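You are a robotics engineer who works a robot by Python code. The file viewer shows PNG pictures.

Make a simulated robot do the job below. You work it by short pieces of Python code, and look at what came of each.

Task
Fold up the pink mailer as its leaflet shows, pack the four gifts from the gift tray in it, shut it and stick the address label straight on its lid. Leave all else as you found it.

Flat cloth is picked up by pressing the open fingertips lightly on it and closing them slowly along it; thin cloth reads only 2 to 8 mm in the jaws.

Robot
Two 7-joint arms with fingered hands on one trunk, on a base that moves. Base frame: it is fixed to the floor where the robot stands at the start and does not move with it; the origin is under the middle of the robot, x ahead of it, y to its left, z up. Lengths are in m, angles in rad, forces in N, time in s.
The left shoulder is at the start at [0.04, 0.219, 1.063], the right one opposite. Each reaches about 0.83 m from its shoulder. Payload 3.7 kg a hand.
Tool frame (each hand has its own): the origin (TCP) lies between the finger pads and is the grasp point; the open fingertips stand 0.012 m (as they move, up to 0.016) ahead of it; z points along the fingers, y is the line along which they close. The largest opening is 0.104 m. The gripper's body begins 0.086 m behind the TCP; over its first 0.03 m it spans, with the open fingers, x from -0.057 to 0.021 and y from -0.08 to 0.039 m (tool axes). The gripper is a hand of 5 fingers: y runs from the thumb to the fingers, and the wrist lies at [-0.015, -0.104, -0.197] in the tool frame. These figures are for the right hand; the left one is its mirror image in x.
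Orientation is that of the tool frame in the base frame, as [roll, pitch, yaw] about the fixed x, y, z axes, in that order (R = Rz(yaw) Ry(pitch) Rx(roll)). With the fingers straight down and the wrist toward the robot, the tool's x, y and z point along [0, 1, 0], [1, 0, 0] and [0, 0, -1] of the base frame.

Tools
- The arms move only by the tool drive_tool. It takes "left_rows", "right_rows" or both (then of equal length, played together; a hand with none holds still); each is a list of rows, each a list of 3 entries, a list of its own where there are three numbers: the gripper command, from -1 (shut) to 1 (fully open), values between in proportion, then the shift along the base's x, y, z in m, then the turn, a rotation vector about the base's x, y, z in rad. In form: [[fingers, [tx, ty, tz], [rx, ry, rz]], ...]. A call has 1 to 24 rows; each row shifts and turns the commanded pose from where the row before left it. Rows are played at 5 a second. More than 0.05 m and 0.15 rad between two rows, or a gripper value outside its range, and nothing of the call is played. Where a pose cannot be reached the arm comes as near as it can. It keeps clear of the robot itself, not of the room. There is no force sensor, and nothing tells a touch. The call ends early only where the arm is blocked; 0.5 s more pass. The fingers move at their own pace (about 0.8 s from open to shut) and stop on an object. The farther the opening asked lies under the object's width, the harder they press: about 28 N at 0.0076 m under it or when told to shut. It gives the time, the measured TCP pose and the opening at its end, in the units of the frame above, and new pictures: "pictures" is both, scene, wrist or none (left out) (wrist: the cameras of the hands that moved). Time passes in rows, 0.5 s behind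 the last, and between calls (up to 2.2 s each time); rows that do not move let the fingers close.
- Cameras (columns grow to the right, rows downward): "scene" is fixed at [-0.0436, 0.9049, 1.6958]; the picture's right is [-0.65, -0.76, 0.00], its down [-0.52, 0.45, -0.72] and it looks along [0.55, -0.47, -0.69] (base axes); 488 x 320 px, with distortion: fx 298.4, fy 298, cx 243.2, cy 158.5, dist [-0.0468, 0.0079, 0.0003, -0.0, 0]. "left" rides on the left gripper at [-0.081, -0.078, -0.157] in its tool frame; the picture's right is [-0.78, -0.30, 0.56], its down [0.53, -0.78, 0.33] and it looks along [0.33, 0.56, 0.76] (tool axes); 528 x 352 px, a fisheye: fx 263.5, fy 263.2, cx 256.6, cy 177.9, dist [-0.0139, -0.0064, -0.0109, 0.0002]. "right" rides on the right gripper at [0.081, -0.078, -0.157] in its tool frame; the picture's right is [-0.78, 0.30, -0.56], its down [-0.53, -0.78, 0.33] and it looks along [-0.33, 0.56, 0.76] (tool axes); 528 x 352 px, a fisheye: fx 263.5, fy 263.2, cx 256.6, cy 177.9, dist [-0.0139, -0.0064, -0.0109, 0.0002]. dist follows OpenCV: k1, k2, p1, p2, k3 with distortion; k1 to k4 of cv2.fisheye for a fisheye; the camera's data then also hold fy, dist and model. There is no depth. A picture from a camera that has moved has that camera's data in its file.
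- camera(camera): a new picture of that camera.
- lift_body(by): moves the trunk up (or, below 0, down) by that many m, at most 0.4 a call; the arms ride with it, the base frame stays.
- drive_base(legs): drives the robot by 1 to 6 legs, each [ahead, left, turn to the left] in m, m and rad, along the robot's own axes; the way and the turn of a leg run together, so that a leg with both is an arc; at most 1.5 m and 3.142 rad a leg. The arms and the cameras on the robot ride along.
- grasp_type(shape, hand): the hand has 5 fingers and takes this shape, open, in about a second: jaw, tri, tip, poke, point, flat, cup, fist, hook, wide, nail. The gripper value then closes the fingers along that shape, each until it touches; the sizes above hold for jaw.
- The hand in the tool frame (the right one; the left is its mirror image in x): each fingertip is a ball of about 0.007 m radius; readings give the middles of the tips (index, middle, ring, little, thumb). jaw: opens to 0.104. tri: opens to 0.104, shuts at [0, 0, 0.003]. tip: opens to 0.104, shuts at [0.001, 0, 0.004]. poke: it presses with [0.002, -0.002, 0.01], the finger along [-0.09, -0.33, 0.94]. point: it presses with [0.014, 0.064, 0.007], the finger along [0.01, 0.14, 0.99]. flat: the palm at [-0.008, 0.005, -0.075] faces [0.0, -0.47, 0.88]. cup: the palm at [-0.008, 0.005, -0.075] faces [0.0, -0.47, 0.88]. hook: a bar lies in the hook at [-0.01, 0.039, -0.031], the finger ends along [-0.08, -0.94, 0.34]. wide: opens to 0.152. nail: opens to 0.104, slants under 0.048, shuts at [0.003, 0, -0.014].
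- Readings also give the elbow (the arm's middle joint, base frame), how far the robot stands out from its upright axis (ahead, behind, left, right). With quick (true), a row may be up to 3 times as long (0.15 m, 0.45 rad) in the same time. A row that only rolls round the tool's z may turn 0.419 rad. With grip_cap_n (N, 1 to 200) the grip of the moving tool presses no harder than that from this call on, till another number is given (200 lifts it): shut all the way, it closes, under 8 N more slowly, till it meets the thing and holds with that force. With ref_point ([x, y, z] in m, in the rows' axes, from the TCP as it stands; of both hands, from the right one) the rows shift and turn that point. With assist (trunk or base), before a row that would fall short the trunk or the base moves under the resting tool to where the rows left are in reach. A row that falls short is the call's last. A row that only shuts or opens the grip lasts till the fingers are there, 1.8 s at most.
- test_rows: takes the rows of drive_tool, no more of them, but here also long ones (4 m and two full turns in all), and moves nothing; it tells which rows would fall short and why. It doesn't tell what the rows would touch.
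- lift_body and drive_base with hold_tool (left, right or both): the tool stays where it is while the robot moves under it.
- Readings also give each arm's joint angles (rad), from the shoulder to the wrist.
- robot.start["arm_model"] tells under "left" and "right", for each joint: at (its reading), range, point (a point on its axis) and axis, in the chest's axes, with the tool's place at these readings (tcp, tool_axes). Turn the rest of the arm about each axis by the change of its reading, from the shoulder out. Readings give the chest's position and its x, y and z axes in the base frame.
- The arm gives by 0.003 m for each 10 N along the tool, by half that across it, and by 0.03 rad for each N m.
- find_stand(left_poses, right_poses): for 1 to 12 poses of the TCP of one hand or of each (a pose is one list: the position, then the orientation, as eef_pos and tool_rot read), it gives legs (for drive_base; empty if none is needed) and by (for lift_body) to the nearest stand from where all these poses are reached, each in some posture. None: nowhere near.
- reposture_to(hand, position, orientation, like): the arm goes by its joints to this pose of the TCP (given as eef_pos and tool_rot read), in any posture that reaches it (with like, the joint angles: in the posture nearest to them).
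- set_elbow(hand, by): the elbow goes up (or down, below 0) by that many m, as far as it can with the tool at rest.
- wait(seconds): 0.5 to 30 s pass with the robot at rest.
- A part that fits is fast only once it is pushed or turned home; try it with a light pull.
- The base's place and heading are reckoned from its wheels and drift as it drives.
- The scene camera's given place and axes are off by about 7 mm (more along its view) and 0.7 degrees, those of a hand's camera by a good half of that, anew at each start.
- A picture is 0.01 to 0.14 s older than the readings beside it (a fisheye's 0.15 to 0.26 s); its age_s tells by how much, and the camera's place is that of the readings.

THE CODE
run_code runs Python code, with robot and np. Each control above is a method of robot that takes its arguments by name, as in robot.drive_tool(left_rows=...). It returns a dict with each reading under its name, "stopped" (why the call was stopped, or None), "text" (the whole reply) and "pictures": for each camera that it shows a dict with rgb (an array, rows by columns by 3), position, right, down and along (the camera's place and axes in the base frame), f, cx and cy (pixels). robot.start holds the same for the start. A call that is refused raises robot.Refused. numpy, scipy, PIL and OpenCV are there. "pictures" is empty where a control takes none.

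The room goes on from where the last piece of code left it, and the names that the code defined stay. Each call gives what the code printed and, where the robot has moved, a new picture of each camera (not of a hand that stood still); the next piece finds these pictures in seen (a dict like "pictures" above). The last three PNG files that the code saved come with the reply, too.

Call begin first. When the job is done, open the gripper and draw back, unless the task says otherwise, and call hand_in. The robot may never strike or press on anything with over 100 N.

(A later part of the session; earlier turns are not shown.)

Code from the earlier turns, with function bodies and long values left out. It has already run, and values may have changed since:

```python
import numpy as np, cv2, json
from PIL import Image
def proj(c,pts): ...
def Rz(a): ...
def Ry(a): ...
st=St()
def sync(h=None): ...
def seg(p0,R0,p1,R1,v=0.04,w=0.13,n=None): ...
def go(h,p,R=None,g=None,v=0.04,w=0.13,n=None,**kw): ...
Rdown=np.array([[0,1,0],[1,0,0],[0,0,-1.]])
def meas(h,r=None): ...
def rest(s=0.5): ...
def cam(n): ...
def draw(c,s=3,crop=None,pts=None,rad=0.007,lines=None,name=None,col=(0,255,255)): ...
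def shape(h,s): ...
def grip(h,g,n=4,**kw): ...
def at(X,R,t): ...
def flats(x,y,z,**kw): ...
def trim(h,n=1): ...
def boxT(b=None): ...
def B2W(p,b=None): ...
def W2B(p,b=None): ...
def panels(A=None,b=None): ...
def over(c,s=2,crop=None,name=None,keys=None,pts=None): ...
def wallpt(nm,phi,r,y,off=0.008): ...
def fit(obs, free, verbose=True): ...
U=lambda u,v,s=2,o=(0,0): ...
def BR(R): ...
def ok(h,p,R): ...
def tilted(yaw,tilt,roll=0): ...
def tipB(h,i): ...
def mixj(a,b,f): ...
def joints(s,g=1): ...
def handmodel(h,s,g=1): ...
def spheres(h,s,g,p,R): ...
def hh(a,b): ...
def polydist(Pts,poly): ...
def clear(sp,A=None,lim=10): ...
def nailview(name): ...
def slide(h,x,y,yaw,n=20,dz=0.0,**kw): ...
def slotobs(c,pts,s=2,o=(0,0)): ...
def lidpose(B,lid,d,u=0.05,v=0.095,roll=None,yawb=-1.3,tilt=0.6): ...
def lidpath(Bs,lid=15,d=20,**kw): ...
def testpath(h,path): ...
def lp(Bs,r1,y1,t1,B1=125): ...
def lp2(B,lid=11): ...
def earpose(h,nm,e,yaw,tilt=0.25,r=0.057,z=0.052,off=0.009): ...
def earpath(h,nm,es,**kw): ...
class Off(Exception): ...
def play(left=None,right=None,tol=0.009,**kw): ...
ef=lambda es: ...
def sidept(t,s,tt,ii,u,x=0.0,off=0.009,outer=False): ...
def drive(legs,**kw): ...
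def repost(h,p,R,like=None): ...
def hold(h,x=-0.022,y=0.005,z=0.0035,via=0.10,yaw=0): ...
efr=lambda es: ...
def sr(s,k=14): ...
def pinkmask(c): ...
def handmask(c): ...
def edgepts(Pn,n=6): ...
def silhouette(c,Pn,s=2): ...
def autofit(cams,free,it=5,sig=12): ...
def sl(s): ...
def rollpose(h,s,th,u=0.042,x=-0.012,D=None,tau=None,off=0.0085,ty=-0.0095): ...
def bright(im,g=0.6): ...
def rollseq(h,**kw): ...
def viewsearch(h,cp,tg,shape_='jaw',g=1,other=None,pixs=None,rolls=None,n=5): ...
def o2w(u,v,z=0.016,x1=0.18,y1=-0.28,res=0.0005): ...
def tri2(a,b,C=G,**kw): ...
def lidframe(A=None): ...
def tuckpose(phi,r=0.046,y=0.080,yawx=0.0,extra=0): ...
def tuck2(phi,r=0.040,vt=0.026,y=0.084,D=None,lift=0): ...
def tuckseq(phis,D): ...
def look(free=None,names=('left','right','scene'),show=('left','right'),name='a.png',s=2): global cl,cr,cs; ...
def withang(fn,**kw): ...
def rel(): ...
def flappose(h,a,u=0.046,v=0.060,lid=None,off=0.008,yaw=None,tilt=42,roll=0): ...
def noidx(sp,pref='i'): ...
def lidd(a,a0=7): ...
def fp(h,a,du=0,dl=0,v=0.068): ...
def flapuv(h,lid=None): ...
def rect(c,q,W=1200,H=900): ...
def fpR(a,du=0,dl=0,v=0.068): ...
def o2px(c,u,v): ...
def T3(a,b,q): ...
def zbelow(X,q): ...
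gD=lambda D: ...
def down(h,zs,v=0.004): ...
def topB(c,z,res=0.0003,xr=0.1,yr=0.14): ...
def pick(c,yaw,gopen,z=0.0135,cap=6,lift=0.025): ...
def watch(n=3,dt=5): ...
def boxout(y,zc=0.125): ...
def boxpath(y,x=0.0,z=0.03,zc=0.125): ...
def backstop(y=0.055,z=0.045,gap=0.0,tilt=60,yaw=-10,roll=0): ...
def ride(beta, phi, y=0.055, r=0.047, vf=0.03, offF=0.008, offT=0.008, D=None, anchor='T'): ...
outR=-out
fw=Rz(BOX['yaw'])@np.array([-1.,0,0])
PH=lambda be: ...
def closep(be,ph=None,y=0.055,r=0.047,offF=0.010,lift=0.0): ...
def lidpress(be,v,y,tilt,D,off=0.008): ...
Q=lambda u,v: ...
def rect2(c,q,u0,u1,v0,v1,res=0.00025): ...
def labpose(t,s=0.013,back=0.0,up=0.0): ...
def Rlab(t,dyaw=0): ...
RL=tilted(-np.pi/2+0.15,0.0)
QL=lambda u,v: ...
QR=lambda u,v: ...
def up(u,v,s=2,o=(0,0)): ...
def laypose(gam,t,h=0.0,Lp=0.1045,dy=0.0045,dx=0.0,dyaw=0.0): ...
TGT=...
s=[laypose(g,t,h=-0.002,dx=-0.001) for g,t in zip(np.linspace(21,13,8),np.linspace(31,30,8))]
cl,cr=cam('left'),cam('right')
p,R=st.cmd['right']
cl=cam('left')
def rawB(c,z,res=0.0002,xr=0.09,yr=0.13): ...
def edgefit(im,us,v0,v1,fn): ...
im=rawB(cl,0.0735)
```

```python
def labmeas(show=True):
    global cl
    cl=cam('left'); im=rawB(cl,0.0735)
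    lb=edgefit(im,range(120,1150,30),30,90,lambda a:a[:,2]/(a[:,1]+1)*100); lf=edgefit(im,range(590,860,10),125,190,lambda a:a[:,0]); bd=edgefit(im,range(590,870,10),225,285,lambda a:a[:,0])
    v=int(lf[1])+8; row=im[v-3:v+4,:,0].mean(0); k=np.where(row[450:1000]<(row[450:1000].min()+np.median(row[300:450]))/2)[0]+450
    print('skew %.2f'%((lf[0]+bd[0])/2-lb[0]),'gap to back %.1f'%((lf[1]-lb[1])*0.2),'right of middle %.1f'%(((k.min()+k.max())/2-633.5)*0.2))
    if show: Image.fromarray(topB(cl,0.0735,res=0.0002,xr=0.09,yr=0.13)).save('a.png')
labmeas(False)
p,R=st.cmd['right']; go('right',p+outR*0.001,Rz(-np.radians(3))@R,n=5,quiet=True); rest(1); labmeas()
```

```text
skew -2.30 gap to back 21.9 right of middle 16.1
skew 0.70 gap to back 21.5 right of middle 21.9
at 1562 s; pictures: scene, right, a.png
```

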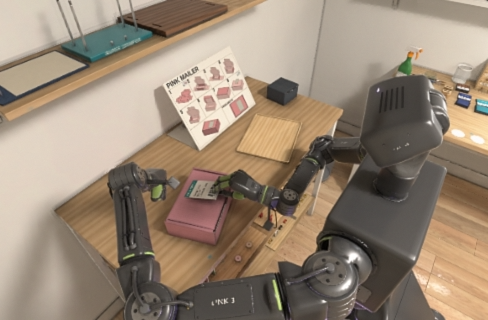

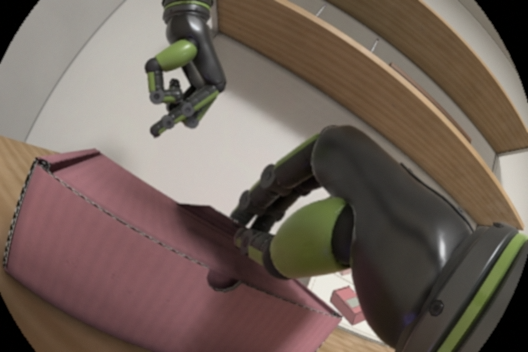

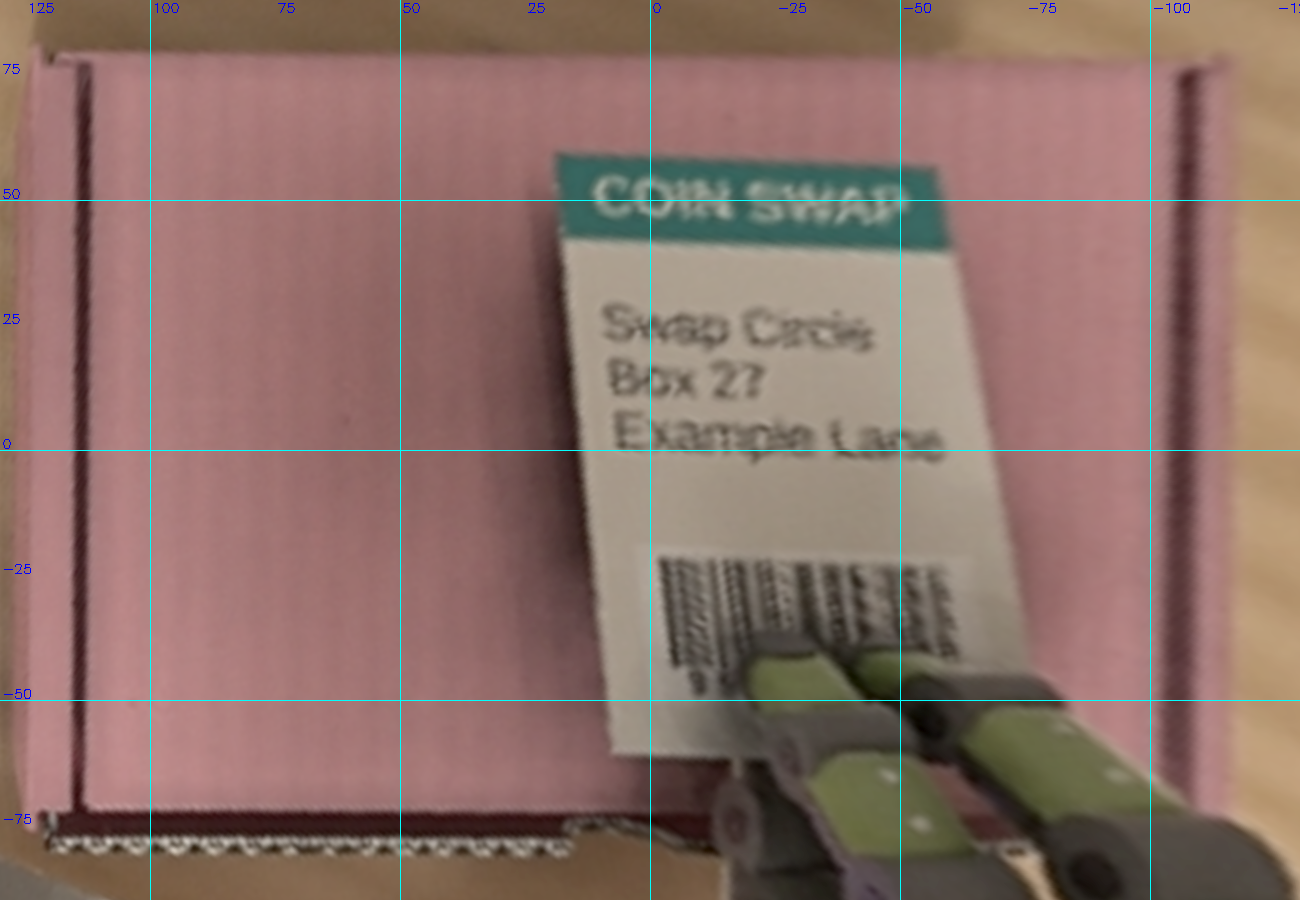

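```python
def skew():
    global cl
    cl=cam('left'); im=rawB(cl,0.0735)
    lf=edgefit(im,range(590,870,10),125,185,lambda a:a[:,0]); bd=edgefit(im,range(590,880,10),228,280,lambda a:a[:,0])
    v=int(lf[1])+10; row=im[v-3:v+4,:,0].mean(0); k=np.where(row[450:1000]<(row[450:1000].min()+np.median(row[300:450]))/2)[0]+450
    s=(lf[0]+bd[0])/2-0.55; print('skew %.2f'%s,lf,bd,'gap to back %.1f'%((lf[1]-56)*0.2),'right of middle %.1f'%(((k.min()+k.max())/2-633.5)*0.2)); return s
s_=skew()
for i in range(6):
    if s_<0.35: break
    p,R=st.cmd['right']; go('right',p,Rz(np.radians(0.8))@R,n=3,quiet=True); rest(0.7); s_=skew()
Image.fromarray(topB(cl,0.0735,res=0.0002,xr=0.09,yr=0.13)).save('a.png')
```

```text
skew 0.80 (np.float64(0.55), np.float64(161.3), np.float64(6.36)) (np.float64(2.14), np.float64(243.6), np.float64(0.37)) gap to back 21.1 right of middle 22.0
skew 1.32 (np.float64(1.18), np.float64(160.1), np.float64(7.15)) (np.float64(2.56), np.float64(241.5), np.float64(0.3)) gap to back 20.8 right of middle 22.5
skew 1.85 (np.float64(2.04), np.float64(159.4), np.float64(7.96)) (np.float64(2.76), np.float64(240.6), np.float64(0.38)) gap to back 20.7 right of middle 22.6
skew 1.70 (np.float64(1.86), np.float64(158.3), np.float64(8.18)) (np.float64(2.64), np.float64(239.5), np.float64(0.4)) gap to back 20.5 right of middle 22.3
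skew 0.83 (np.float64(0.69), np.float64(158.6), np.float64(7.38)) (np.float64(2.07), np.float64(240.5), np.float64(0.3)) gap to back 20.5 right of middle 22.0
skew 0.66 (np.float64(0.66), np.float64(159.7), np.float64(6.31)) (np.float64(1.76), np.float64(242.6), np.float64(0.38)) gap to back 20.7 right of middle 20.9
skew 0.39 (np.float64(0.39), np.float64(158.6), np.float64(7.3)) (np.float64(1.49), np.float64(240.4), np.float64(0.29)) gap to back 20.5 right of middle 21.0
at 1571 s; pictures: scene, right, a.png
```

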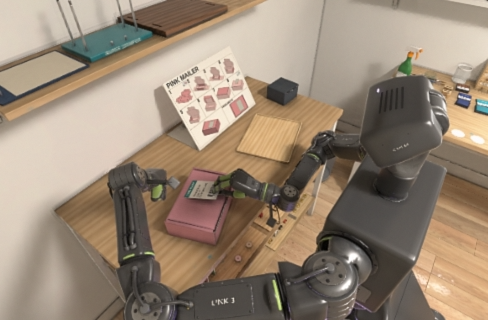

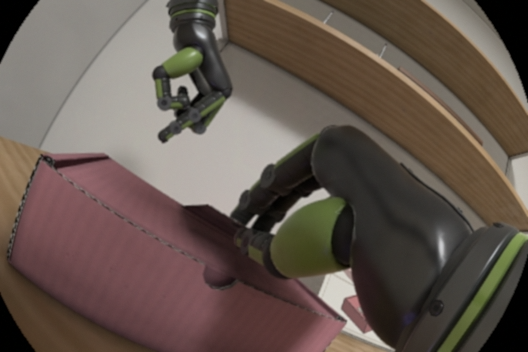

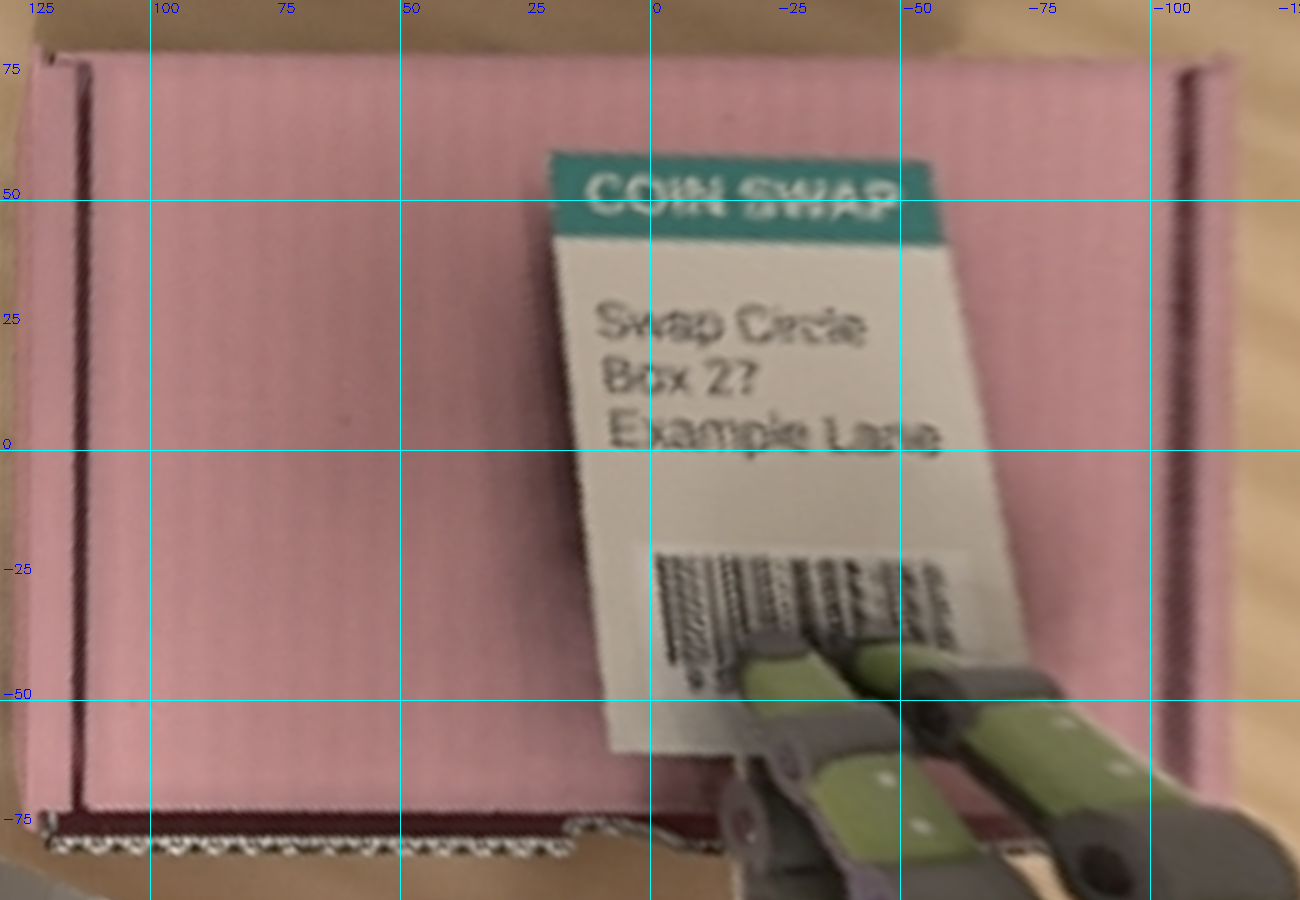

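```python
print(st.last['right_opening'],W2B(meas('right')[0]))
def skew():
    global cl
    cl=cam('left'); im=rawB(cl,0.0735)
    bd=edgefit(im,range(590,880,10),226,280,lambda a:a[:,0])
    v=int(bd[1])-75; row=im[v-2:v+3,:,0].mean(0); k=np.where(row[450:1000]<(row[450:1000].min()+np.median(row[300:450]))/2)[0]+450
    s=bd[0]-0.55; print('skew %.2f'%s,bd,'gap to back %.1f'%((bd[1]-85-56)*0.2),'right of middle %.1f'%(((k.min()+k.max())/2-633.5)*0.2)); return s
s_=skew()
for i in range(4):
    if s_<0.35: break
    p,R=st.cmd['right']; go('right',p,Rz(np.radians(0.6))@R,n=3,quiet=True); rest(0.7); s_=skew()
Image.fromarray(topB(cl,0.0735,res=0.0002,xr=0.09,yr=0.13)).save('a.png')
```

```text
0.0 [-0.0457 -0.0146  0.1006]
skew 0.94 (np.float64(1.49), np.float64(240.4), np.float64(0.27)) gap to back 19.9 right of middle 20.8
skew 0.20 (np.float64(0.75), np.float64(243.5), np.float64(0.32)) gap to back 20.5 right of middle 19.3
at 1573 s; pictures: scene, a.png
```

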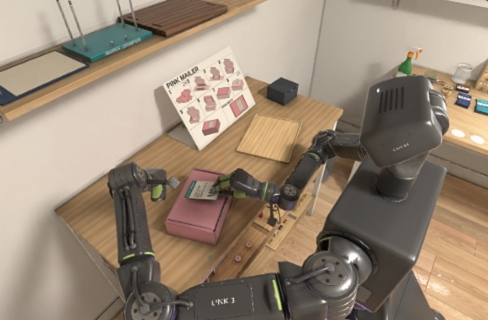

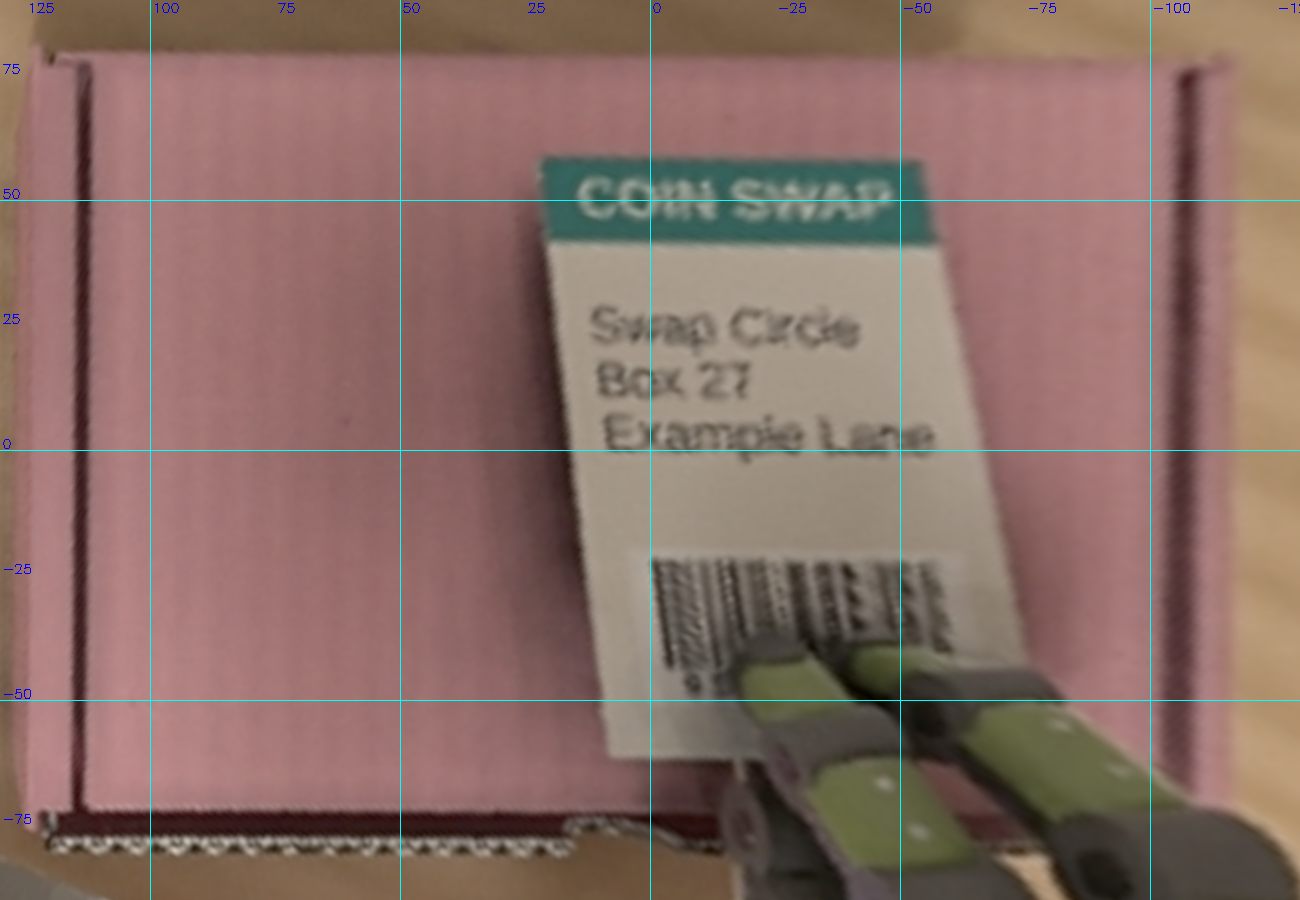

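```python
TK=np.array([-0.002,-0.002,0.003])
def pokep(x,y,z): return at(B2W([x,y,z]),RL,TK)   # z: height of the ball's middle
spR=spheres('right','jaw',-1,*meas('right'))
print(hh(spR,spheres('left','poke',1,pokep(0.049,-0.017,0.085),RL)),ok('left',pokep(0.049,-0.017,0.08),RL))
go('left',pokep(0.049,-0.017,0.120),RL,v=0.02,quiet=True); go('left',pokep(0.049,-0.017,0.098),RL,v=0.008,quiet=True); print(trim('left'),tipB('left',0))
for z in (0.091,0.088,0.086,0.084,0.082,0.080):
    go('left',pokep(0.049,-0.017,z),RL,v=0.002,quiet=True); rest(); e=(meas('left')[0]-st.cmd['left'][0])*1000; print(z,e.round(1),tipB('left',0))
    if e[2]>2.3: break
cl=cam('left'); Image.fromarray(topB(cl,0.0735,res=0.0002,xr=0.09,yr=0.13)).save('a.png')
```

```text
(np.float64(68.4), 'i3', 't2') True
[ 0.3  1.  -1.3] [ 50.1 -18.3  96.6]
0.091 [ 0.8  0.7 -0.5] [ 50.4 -18.7  90.4]
0.088 [0.9 1.4 0.6] [ 50.8 -18.1  88.5]
0.086 [ 0.8  0.  -0.1] [ 50.2 -19.3  85.8]
0.084 [0.7 1.1 1.3] [ 50.5 -18.4  85.6]
0.082 [ 0.8 -0.4  1.7] [ 49.9 -18.9  84.2]
0.08 [ 0.9 -0.7  4.1] [ 49.  -19.2  83.9]
at 1585 s; pictures: scene, left, a.png
```

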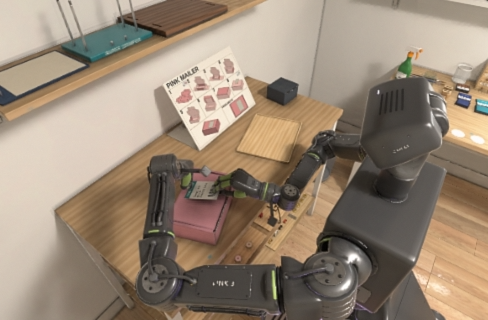

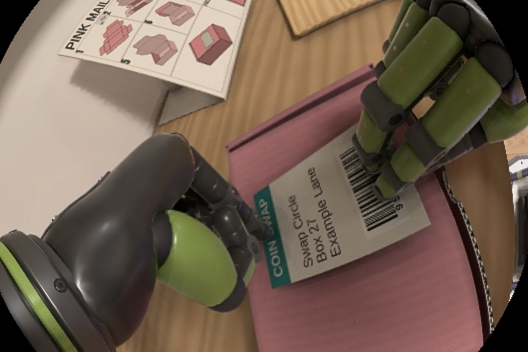

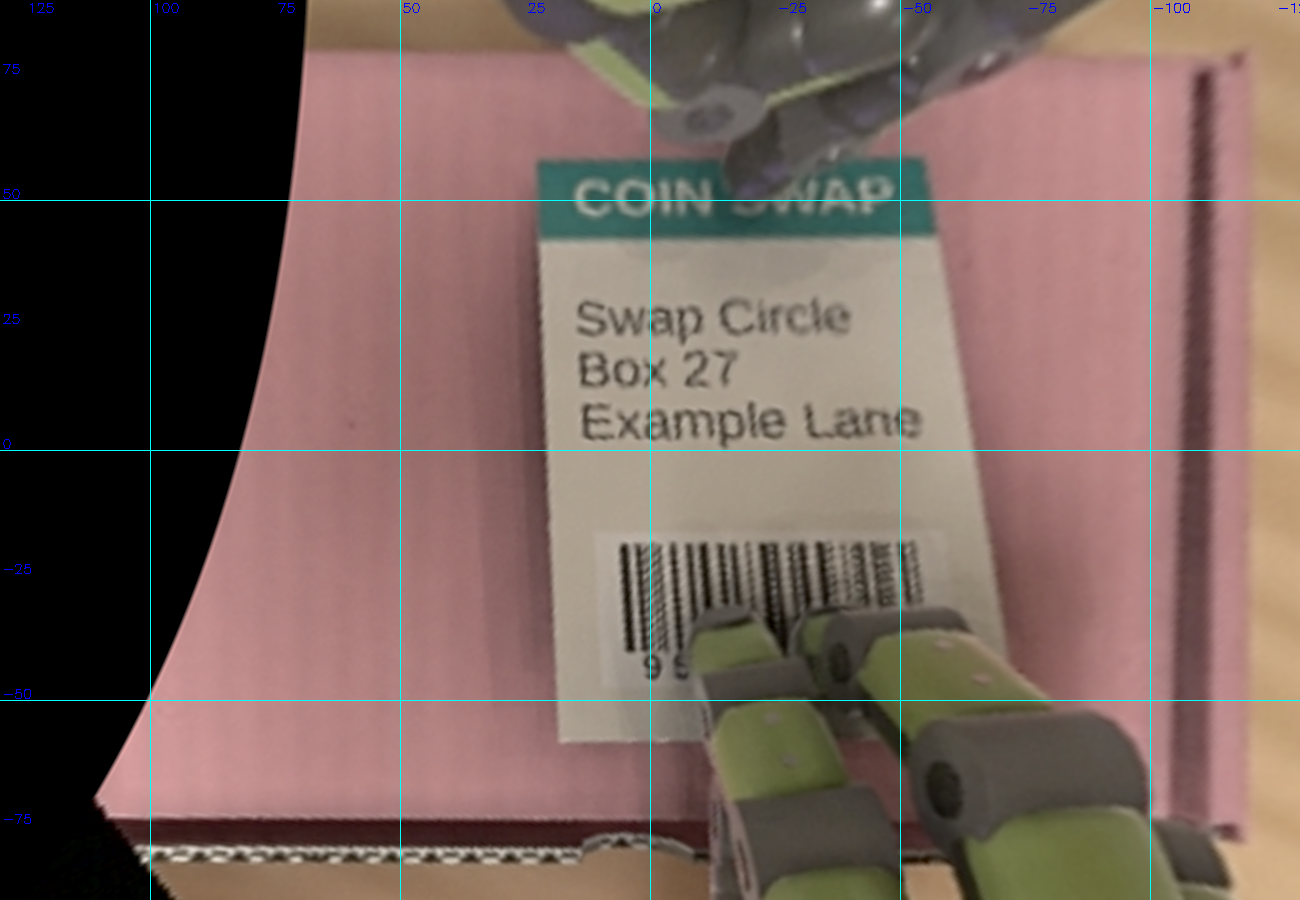

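```python
p,R=st.cmd['right']
play(right=[(p+[0,0,0.002],R,-0.9)]*2+[(p+[0,0,0.003],R,-0.8)]*3,quiet=True); rest(); print(tipB('right',4),tipB('right',0))
go('right',p+[0,0,0.002]+fw*0.024,R,v=0.002); rest()
cl=cam('left'); cr=cam('right'); Image.fromarray(topB(cl,0.0735,res=0.0002,xr=0.09,yr=0.13)).save('a.png'); draw(cr,5,(90,140,330,330),name='b.png')
print((meas('left')[0]-st.cmd['left'][0])*1000,tipB('left',0))
```

```text
[-51.6 -14.9  86.7] [-37.5  -6.2 109.8]
right at [-0.0657 -0.0556  0.1027] err [-1.174   0.0946 -0.8394] rot err 0.005 open 0.0115
[ 0.9884 -0.1192  0.4   ] [ 48.8 -15.4  82.4]
at 1591 s; pictures: scene, right, left, a.png, b.png
```

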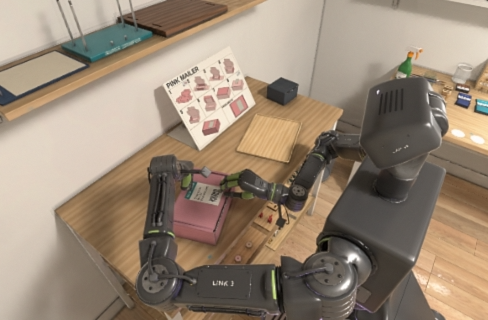

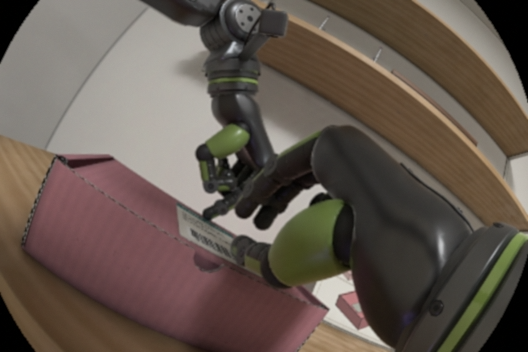

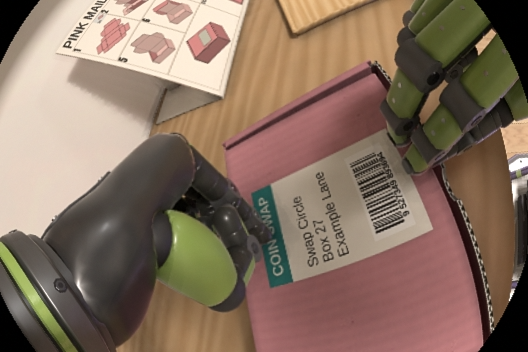

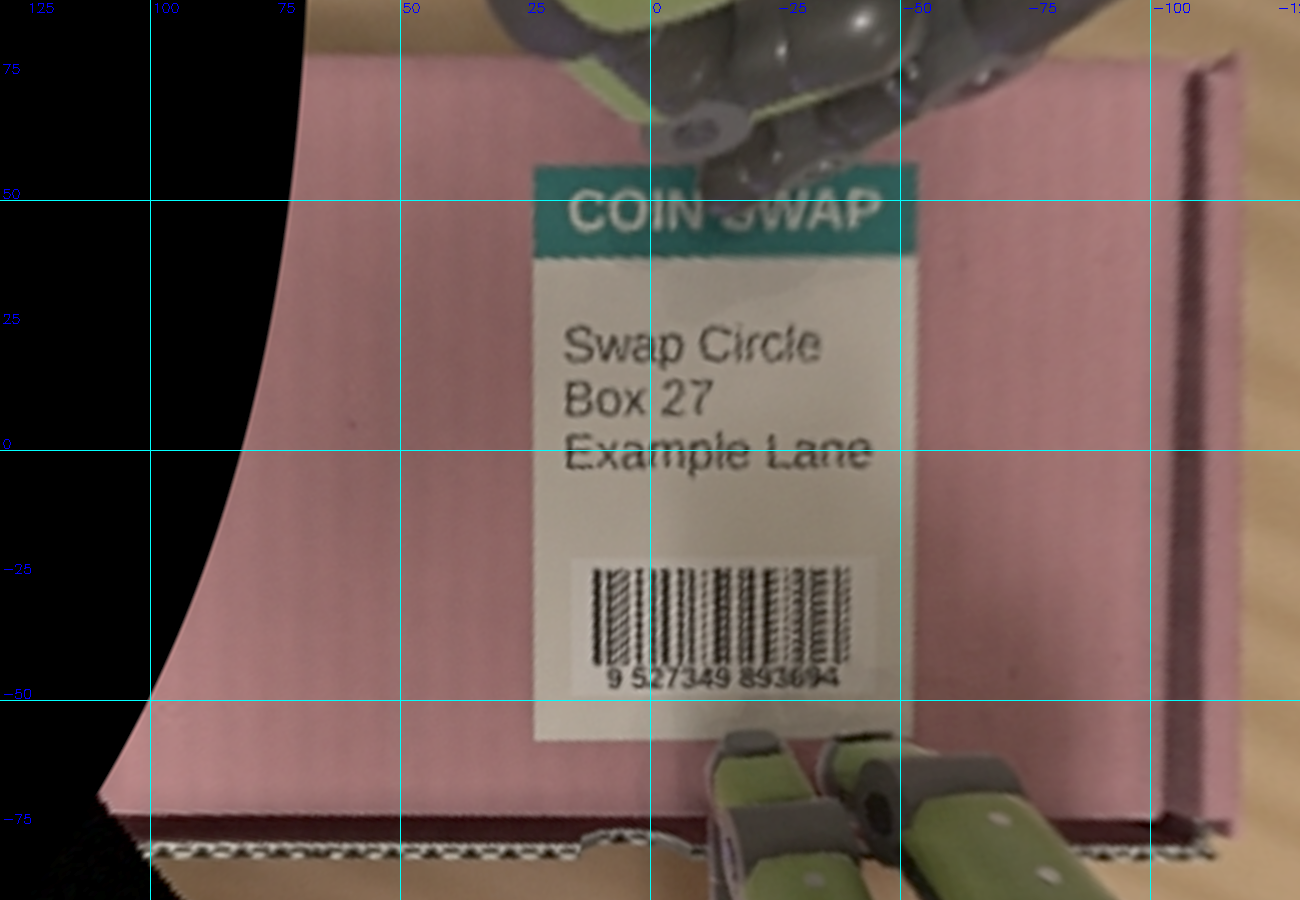

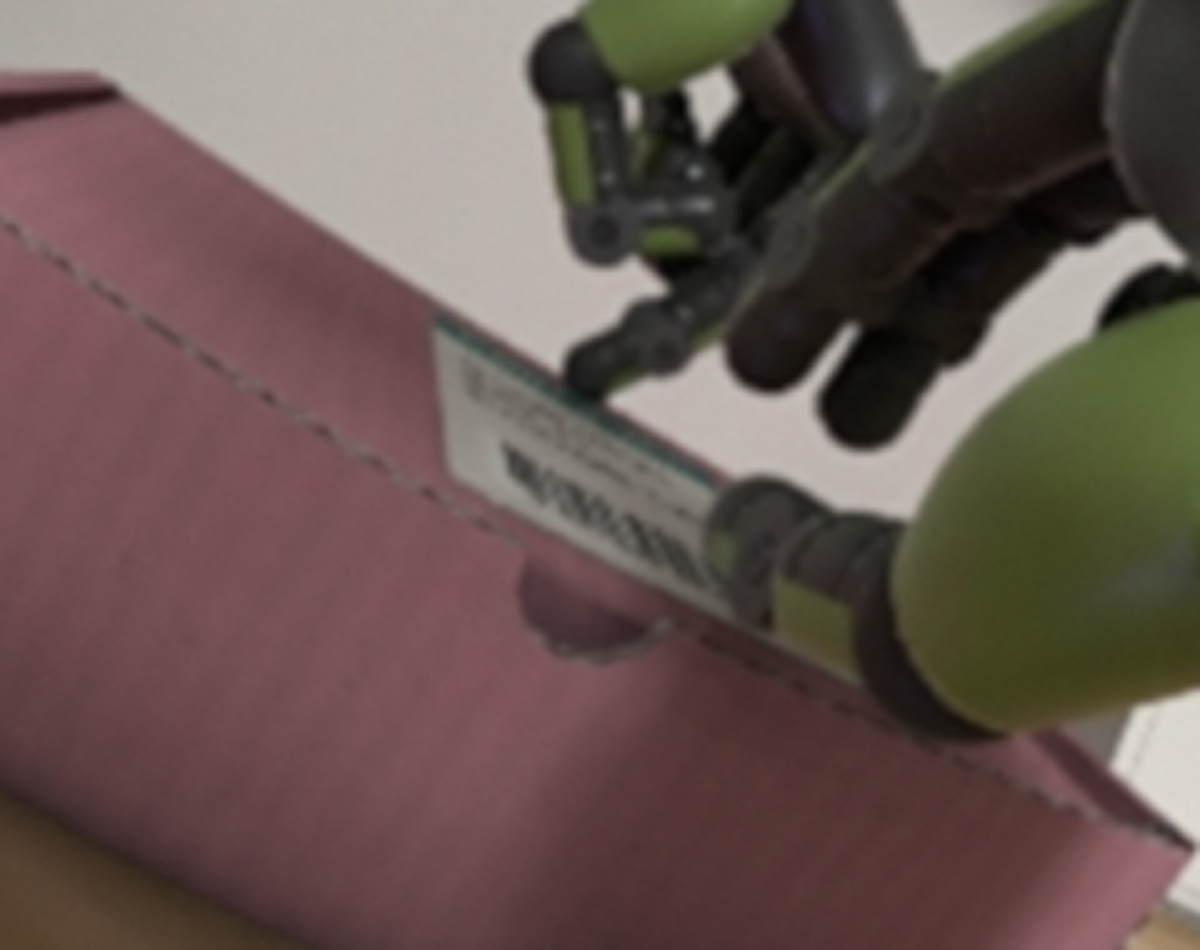

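```python
p,R=st.cmd['right']; go('right',p+[0,0,0.03],v=0.01,quiet=True); go('right',p+outR*0.16+[0,0,0.05],v=0.03,quiet=True)
def press(x,y,depth=0.005):
    zs=0.0825+(x-0.049)*0.028
    pz=W2B(st.cmd['left'][0]+RL@TK)
    if abs(pz[0]-x)+abs(pz[1]-y)>0.004:
        go('left',pokep(pz[0],pz[1],0.094),RL,v=0.005,quiet=True); go('left',pokep(x,y,0.093),RL,v=0.015,quiet=True); go('left',pokep(x,y,zs+0.003),RL,v=0.004,quiet=True)
    go('left',pokep(x,y,zs-depth),RL,v=0.002,quiet=True,tol=0.012); rest(1.2)
    print((x,y),((meas('left')[0]-st.cmd['left'][0])*1000).round(1),tipB('left',0))
for x,y in [(0.049,-0.017),(0.022,-0.015),(0.0,-0.015),(-0.022,-0.015),(-0.045,-0.015)]: press(x,y)
cl=cam('left'); Image.fromarray(topB(cl,0.0735,res=0.0002,xr=0.09,yr=0.13)).save('a.png')
```

```text
(0.049, -0.017) [1.1 1.  1.6] [ 47.8 -12.   83.1]
(0.022, -0.015) [-0.2 -2.1  4.7] [ 21.  -17.3  81.8]
(0.0, -0.015) [ 2.5 -0.5  4.2] [  2.3 -17.9  80.9]
(-0.022, -0.015) [1.4 0.9 3.7] [-21.9 -14.   80.5]
(-0.045, -0.015) [1.9 0.2 3.9] [-44.3 -15.1  79.4]
at 1618 s; pictures: scene, right, left, a.png
```

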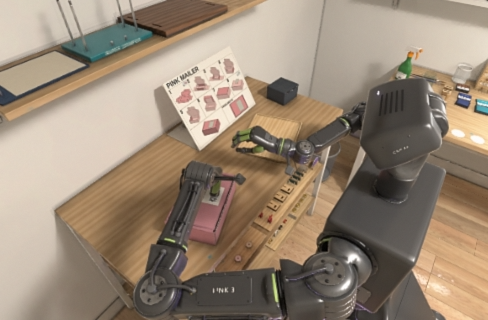

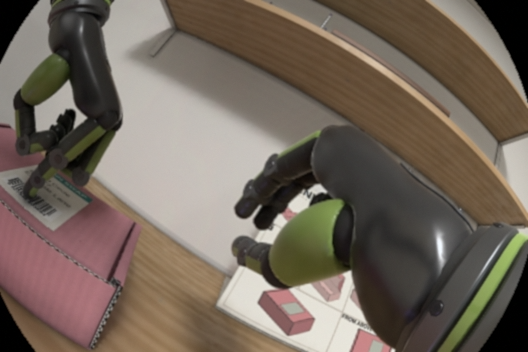

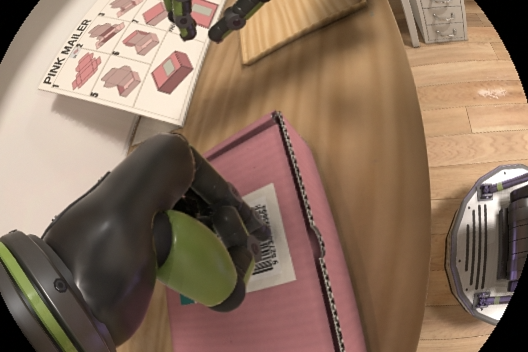

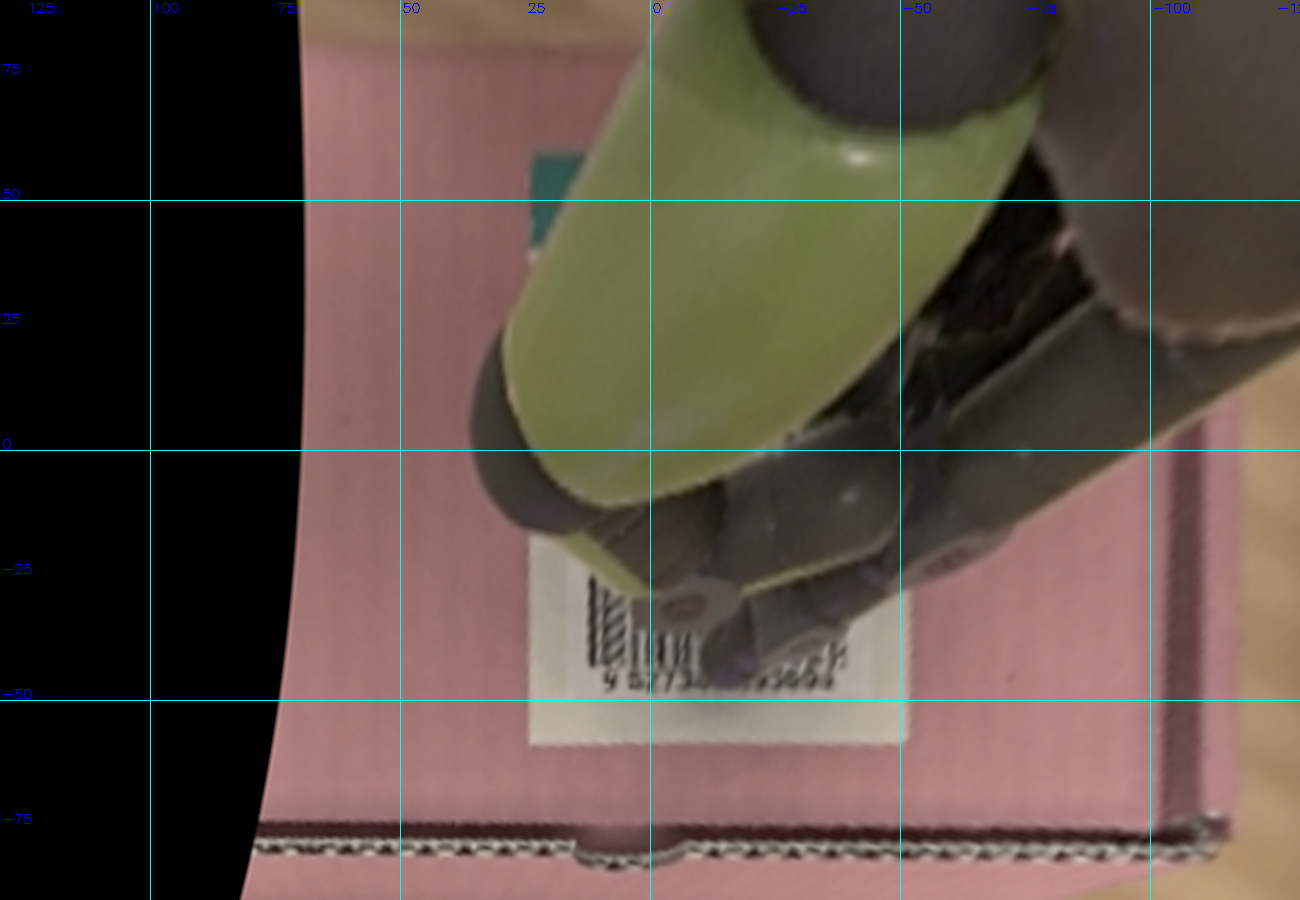

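```python
for x,y in [(-0.046,0.013),(-0.046,-0.042),(0.0,-0.042),(0.046,-0.042),(0.046,-0.015),(0.046,0.013),(0.0,0.013)]: press(x,y,0.0055)
press(0.0,-0.015,0.0065); rest(2)
pz=W2B(st.cmd['left'][0]+RL@TK); go('left',pokep(pz[0],pz[1],0.10),RL,v=0.005,quiet=True); go('left',pokep(0.10,0.02,0.16),RL,v=0.025,quiet=True); trim('left')
cl=cam('left'); Image.fromarray(topB(cl,0.0735,res=0.0002,xr=0.09,yr=0.13)).save('a.png')
```

```text
(-0.046, 0.013) [ 0.6 -0.7  4.7] [-45.6  10.   78.4]
(-0.046, -0.042) [ 0.9 -0.9  5.1] [-45.7 -44.9  79.4]
(0.0, -0.042) [1.4 0.3 4.4] [  1.4 -43.8  79.7]
(0.046, -0.042) [0.5 0.4 4.6] [ 47.3 -43.5  81.2]
(0.046, -0.015) [-0.1  0.8  3.1] [ 44.7 -15.7  81.1]
(0.046, 0.013) [1.6 1.8 4.4] [47.4 13.4 81.1]
(0.0, 0.013) [1.8 1.7 5.4] [ 2.5 11.9 81.9]
(0.0, -0.015) [1.5 0.4 5.3] [  0.9 -16.3  80.8]
at 1671 s; pictures: scene, left, a.png
```

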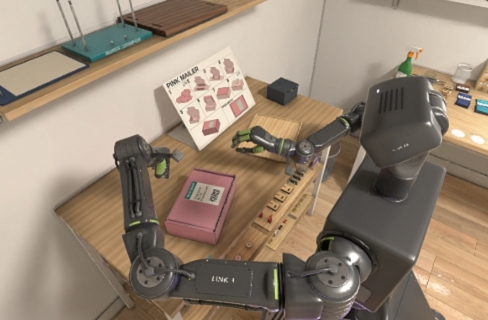

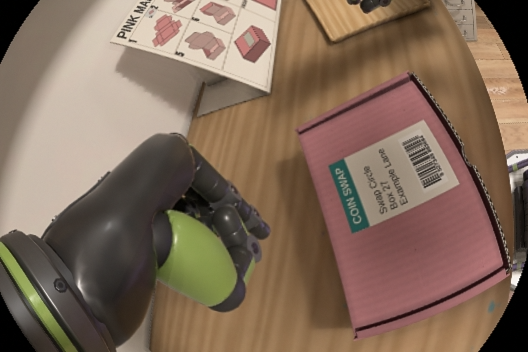

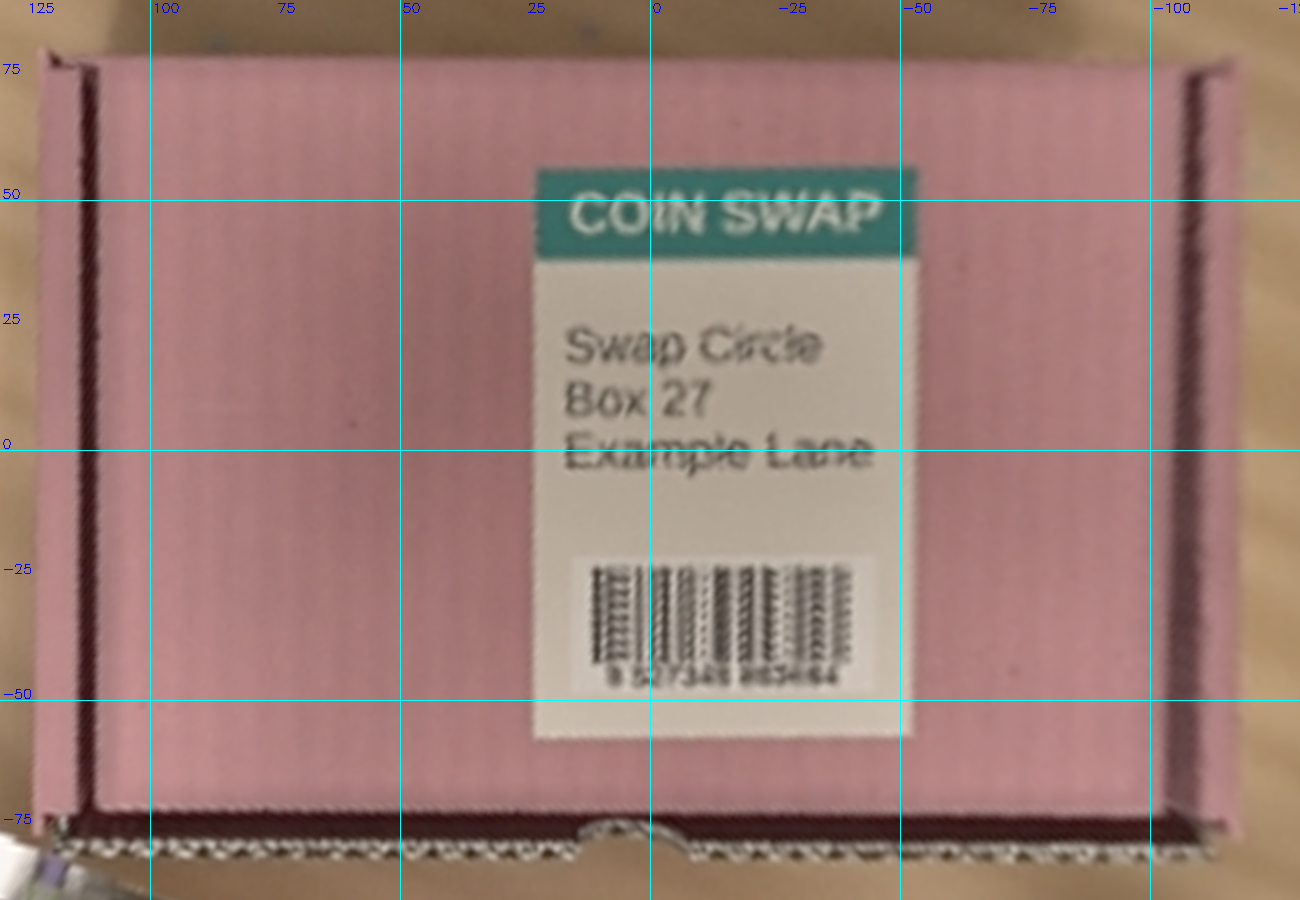

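```python
def zsf(x): return 0.0815+(x-0.049)*0.024
def rub(a,b,depth=0.002):
    go('left',pokep(*a,0.095),RL,v=0.02,quiet=True); go('left',pokep(*a,zsf(a[0])+0.003),RL,v=0.005,quiet=True); go('left',pokep(*a,zsf(a[0])-depth),RL,v=0.002,quiet=True)
    go('left',pokep(*b,zsf(b[0])-depth),RL,v=0.004,quiet=True); print(((meas('left')[0]-st.cmd['left'][0])*1000).round(1))
    go('left',pokep(*b,0.095),RL,v=0.005,quiet=True)
def view(nm):
    global cl
    go('left',pokep(0.10,0.02,0.16),RL,v=0.025,quiet=True); trim('left'); cl=cam('left'); return topB(cl,0.0735,res=0.0003,xr=0.095,yr=0.135)
rub((0.0,-0.005),(0.0,-0.025)); a=view('a')
Image.fromarray(a).save('a.png')
```

```text
[ 2.5 -2.1  1. ]
at 1681 s; pictures: scene, a.png
```

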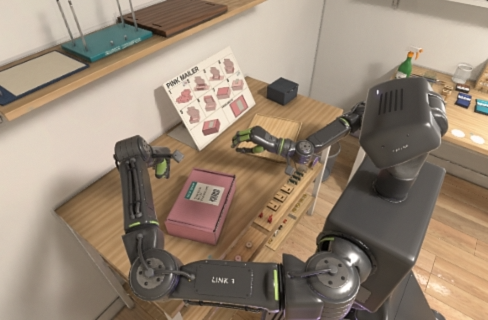

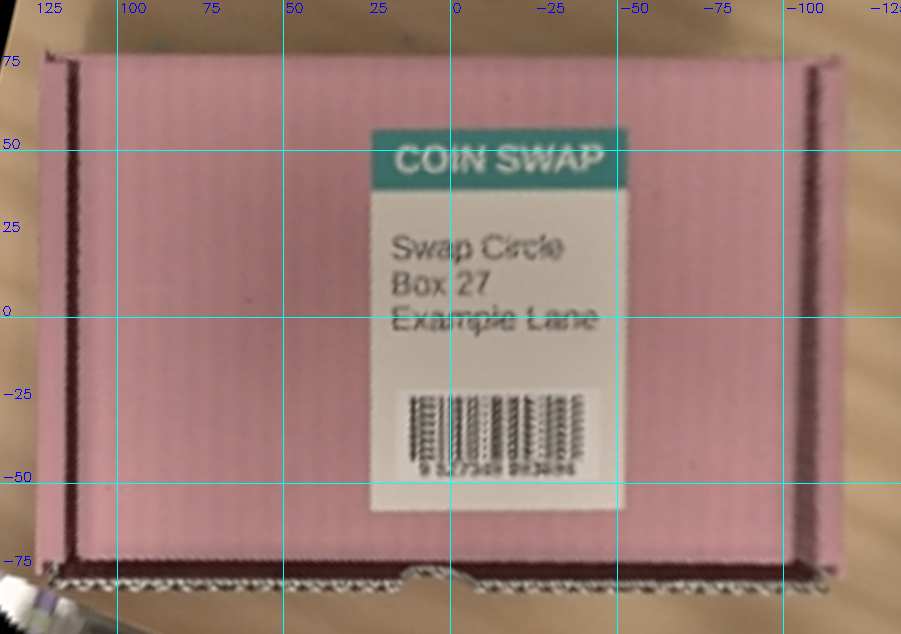

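```python
for y in (0.011,-0.015,-0.041): rub((0.048,y),(-0.048,y),0.0032)
a=view('a'); Image.fromarray(a).save('a.png')
cr=cam('right'); draw(cr,4,(0,90,260,352),name='b.png')
```

```text
[ 1.3 -1.5 -0.4]
[ 2.9 -3.1  3.2]
[ 4.6 -4.   2.2]
at 1715 s; pictures: scene, a.png, b.png
```

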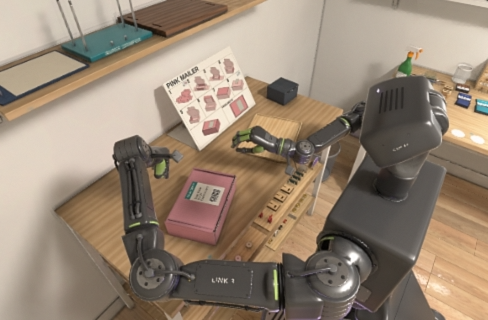

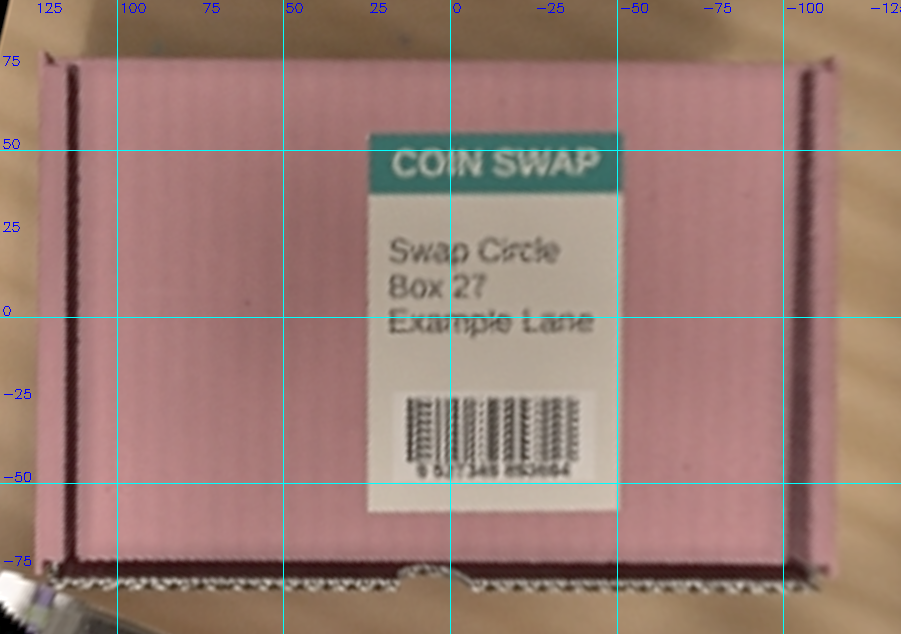

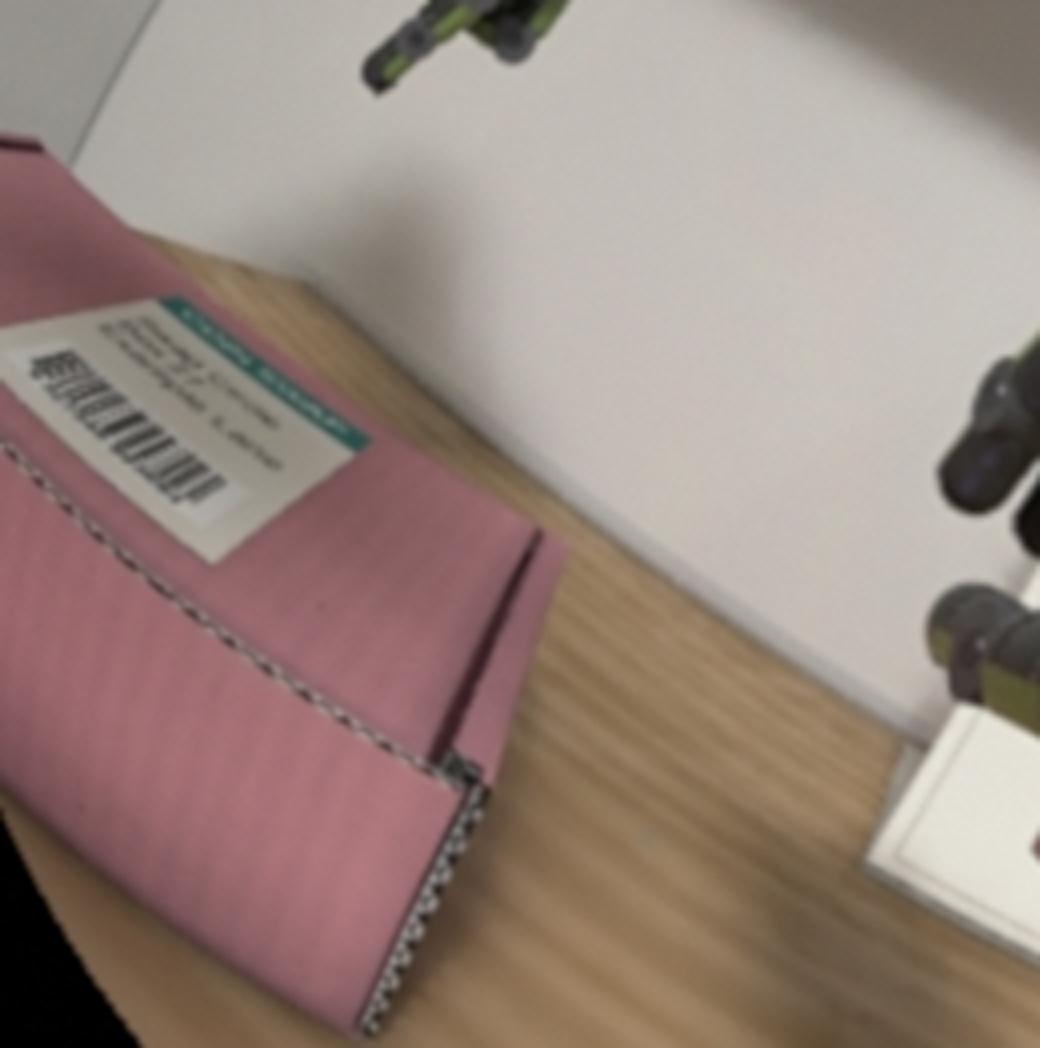

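```python
p,R=st.cmd['left']; go('left',[0.0,0.20,0.20],R,quiet=True); go('left',[-0.12,0.27,0.20],R,quiet=True)
p,R=st.cmd['right']; pth=seg(p,R,np.array([-0.06,-0.42,0.22]),Rz(0.1)@Ry(-np.radians(50))@Rdown,0.03,0.1); t=testpath('right',pth); print(t)
if t.startswith('every'): play(right=pth)
shape('left','jaw'); shape('right','jaw'); sync(); grip('left',1,n=3); grip('right',1,n=3); rest(20)
cs=cam('scene'); cl=cam('left'); cr=cam('right')
s0=robot.start['pictures']['scene']['rgb']
Image.fromarray(np.vstack([cv2.resize(np.ascontiguousarray(i),None,fx=2.5,fy=2.5,interpolation=cv2.INTER_CUBIC) for i in (s0,cs['rgb'])])).save('a.png')
draw(cl,4,(290,0,528,260),name='b.png')
print(st.last['left_opening'],st.last['right_opening'],meas('left')[0],meas('right')[0])
```

```text
every row is in reach
right at [-0.0599 -0.4209  0.2186] err [ 0.1247 -0.909  -1.4   ] rot err 0.007 open 0.0115
0.096 0.0986 [-0.1171  0.2705  0.2005] [-0.0598 -0.421   0.2186]
at 1746 s; pictures: scene, right, left, a.png, b.png
```

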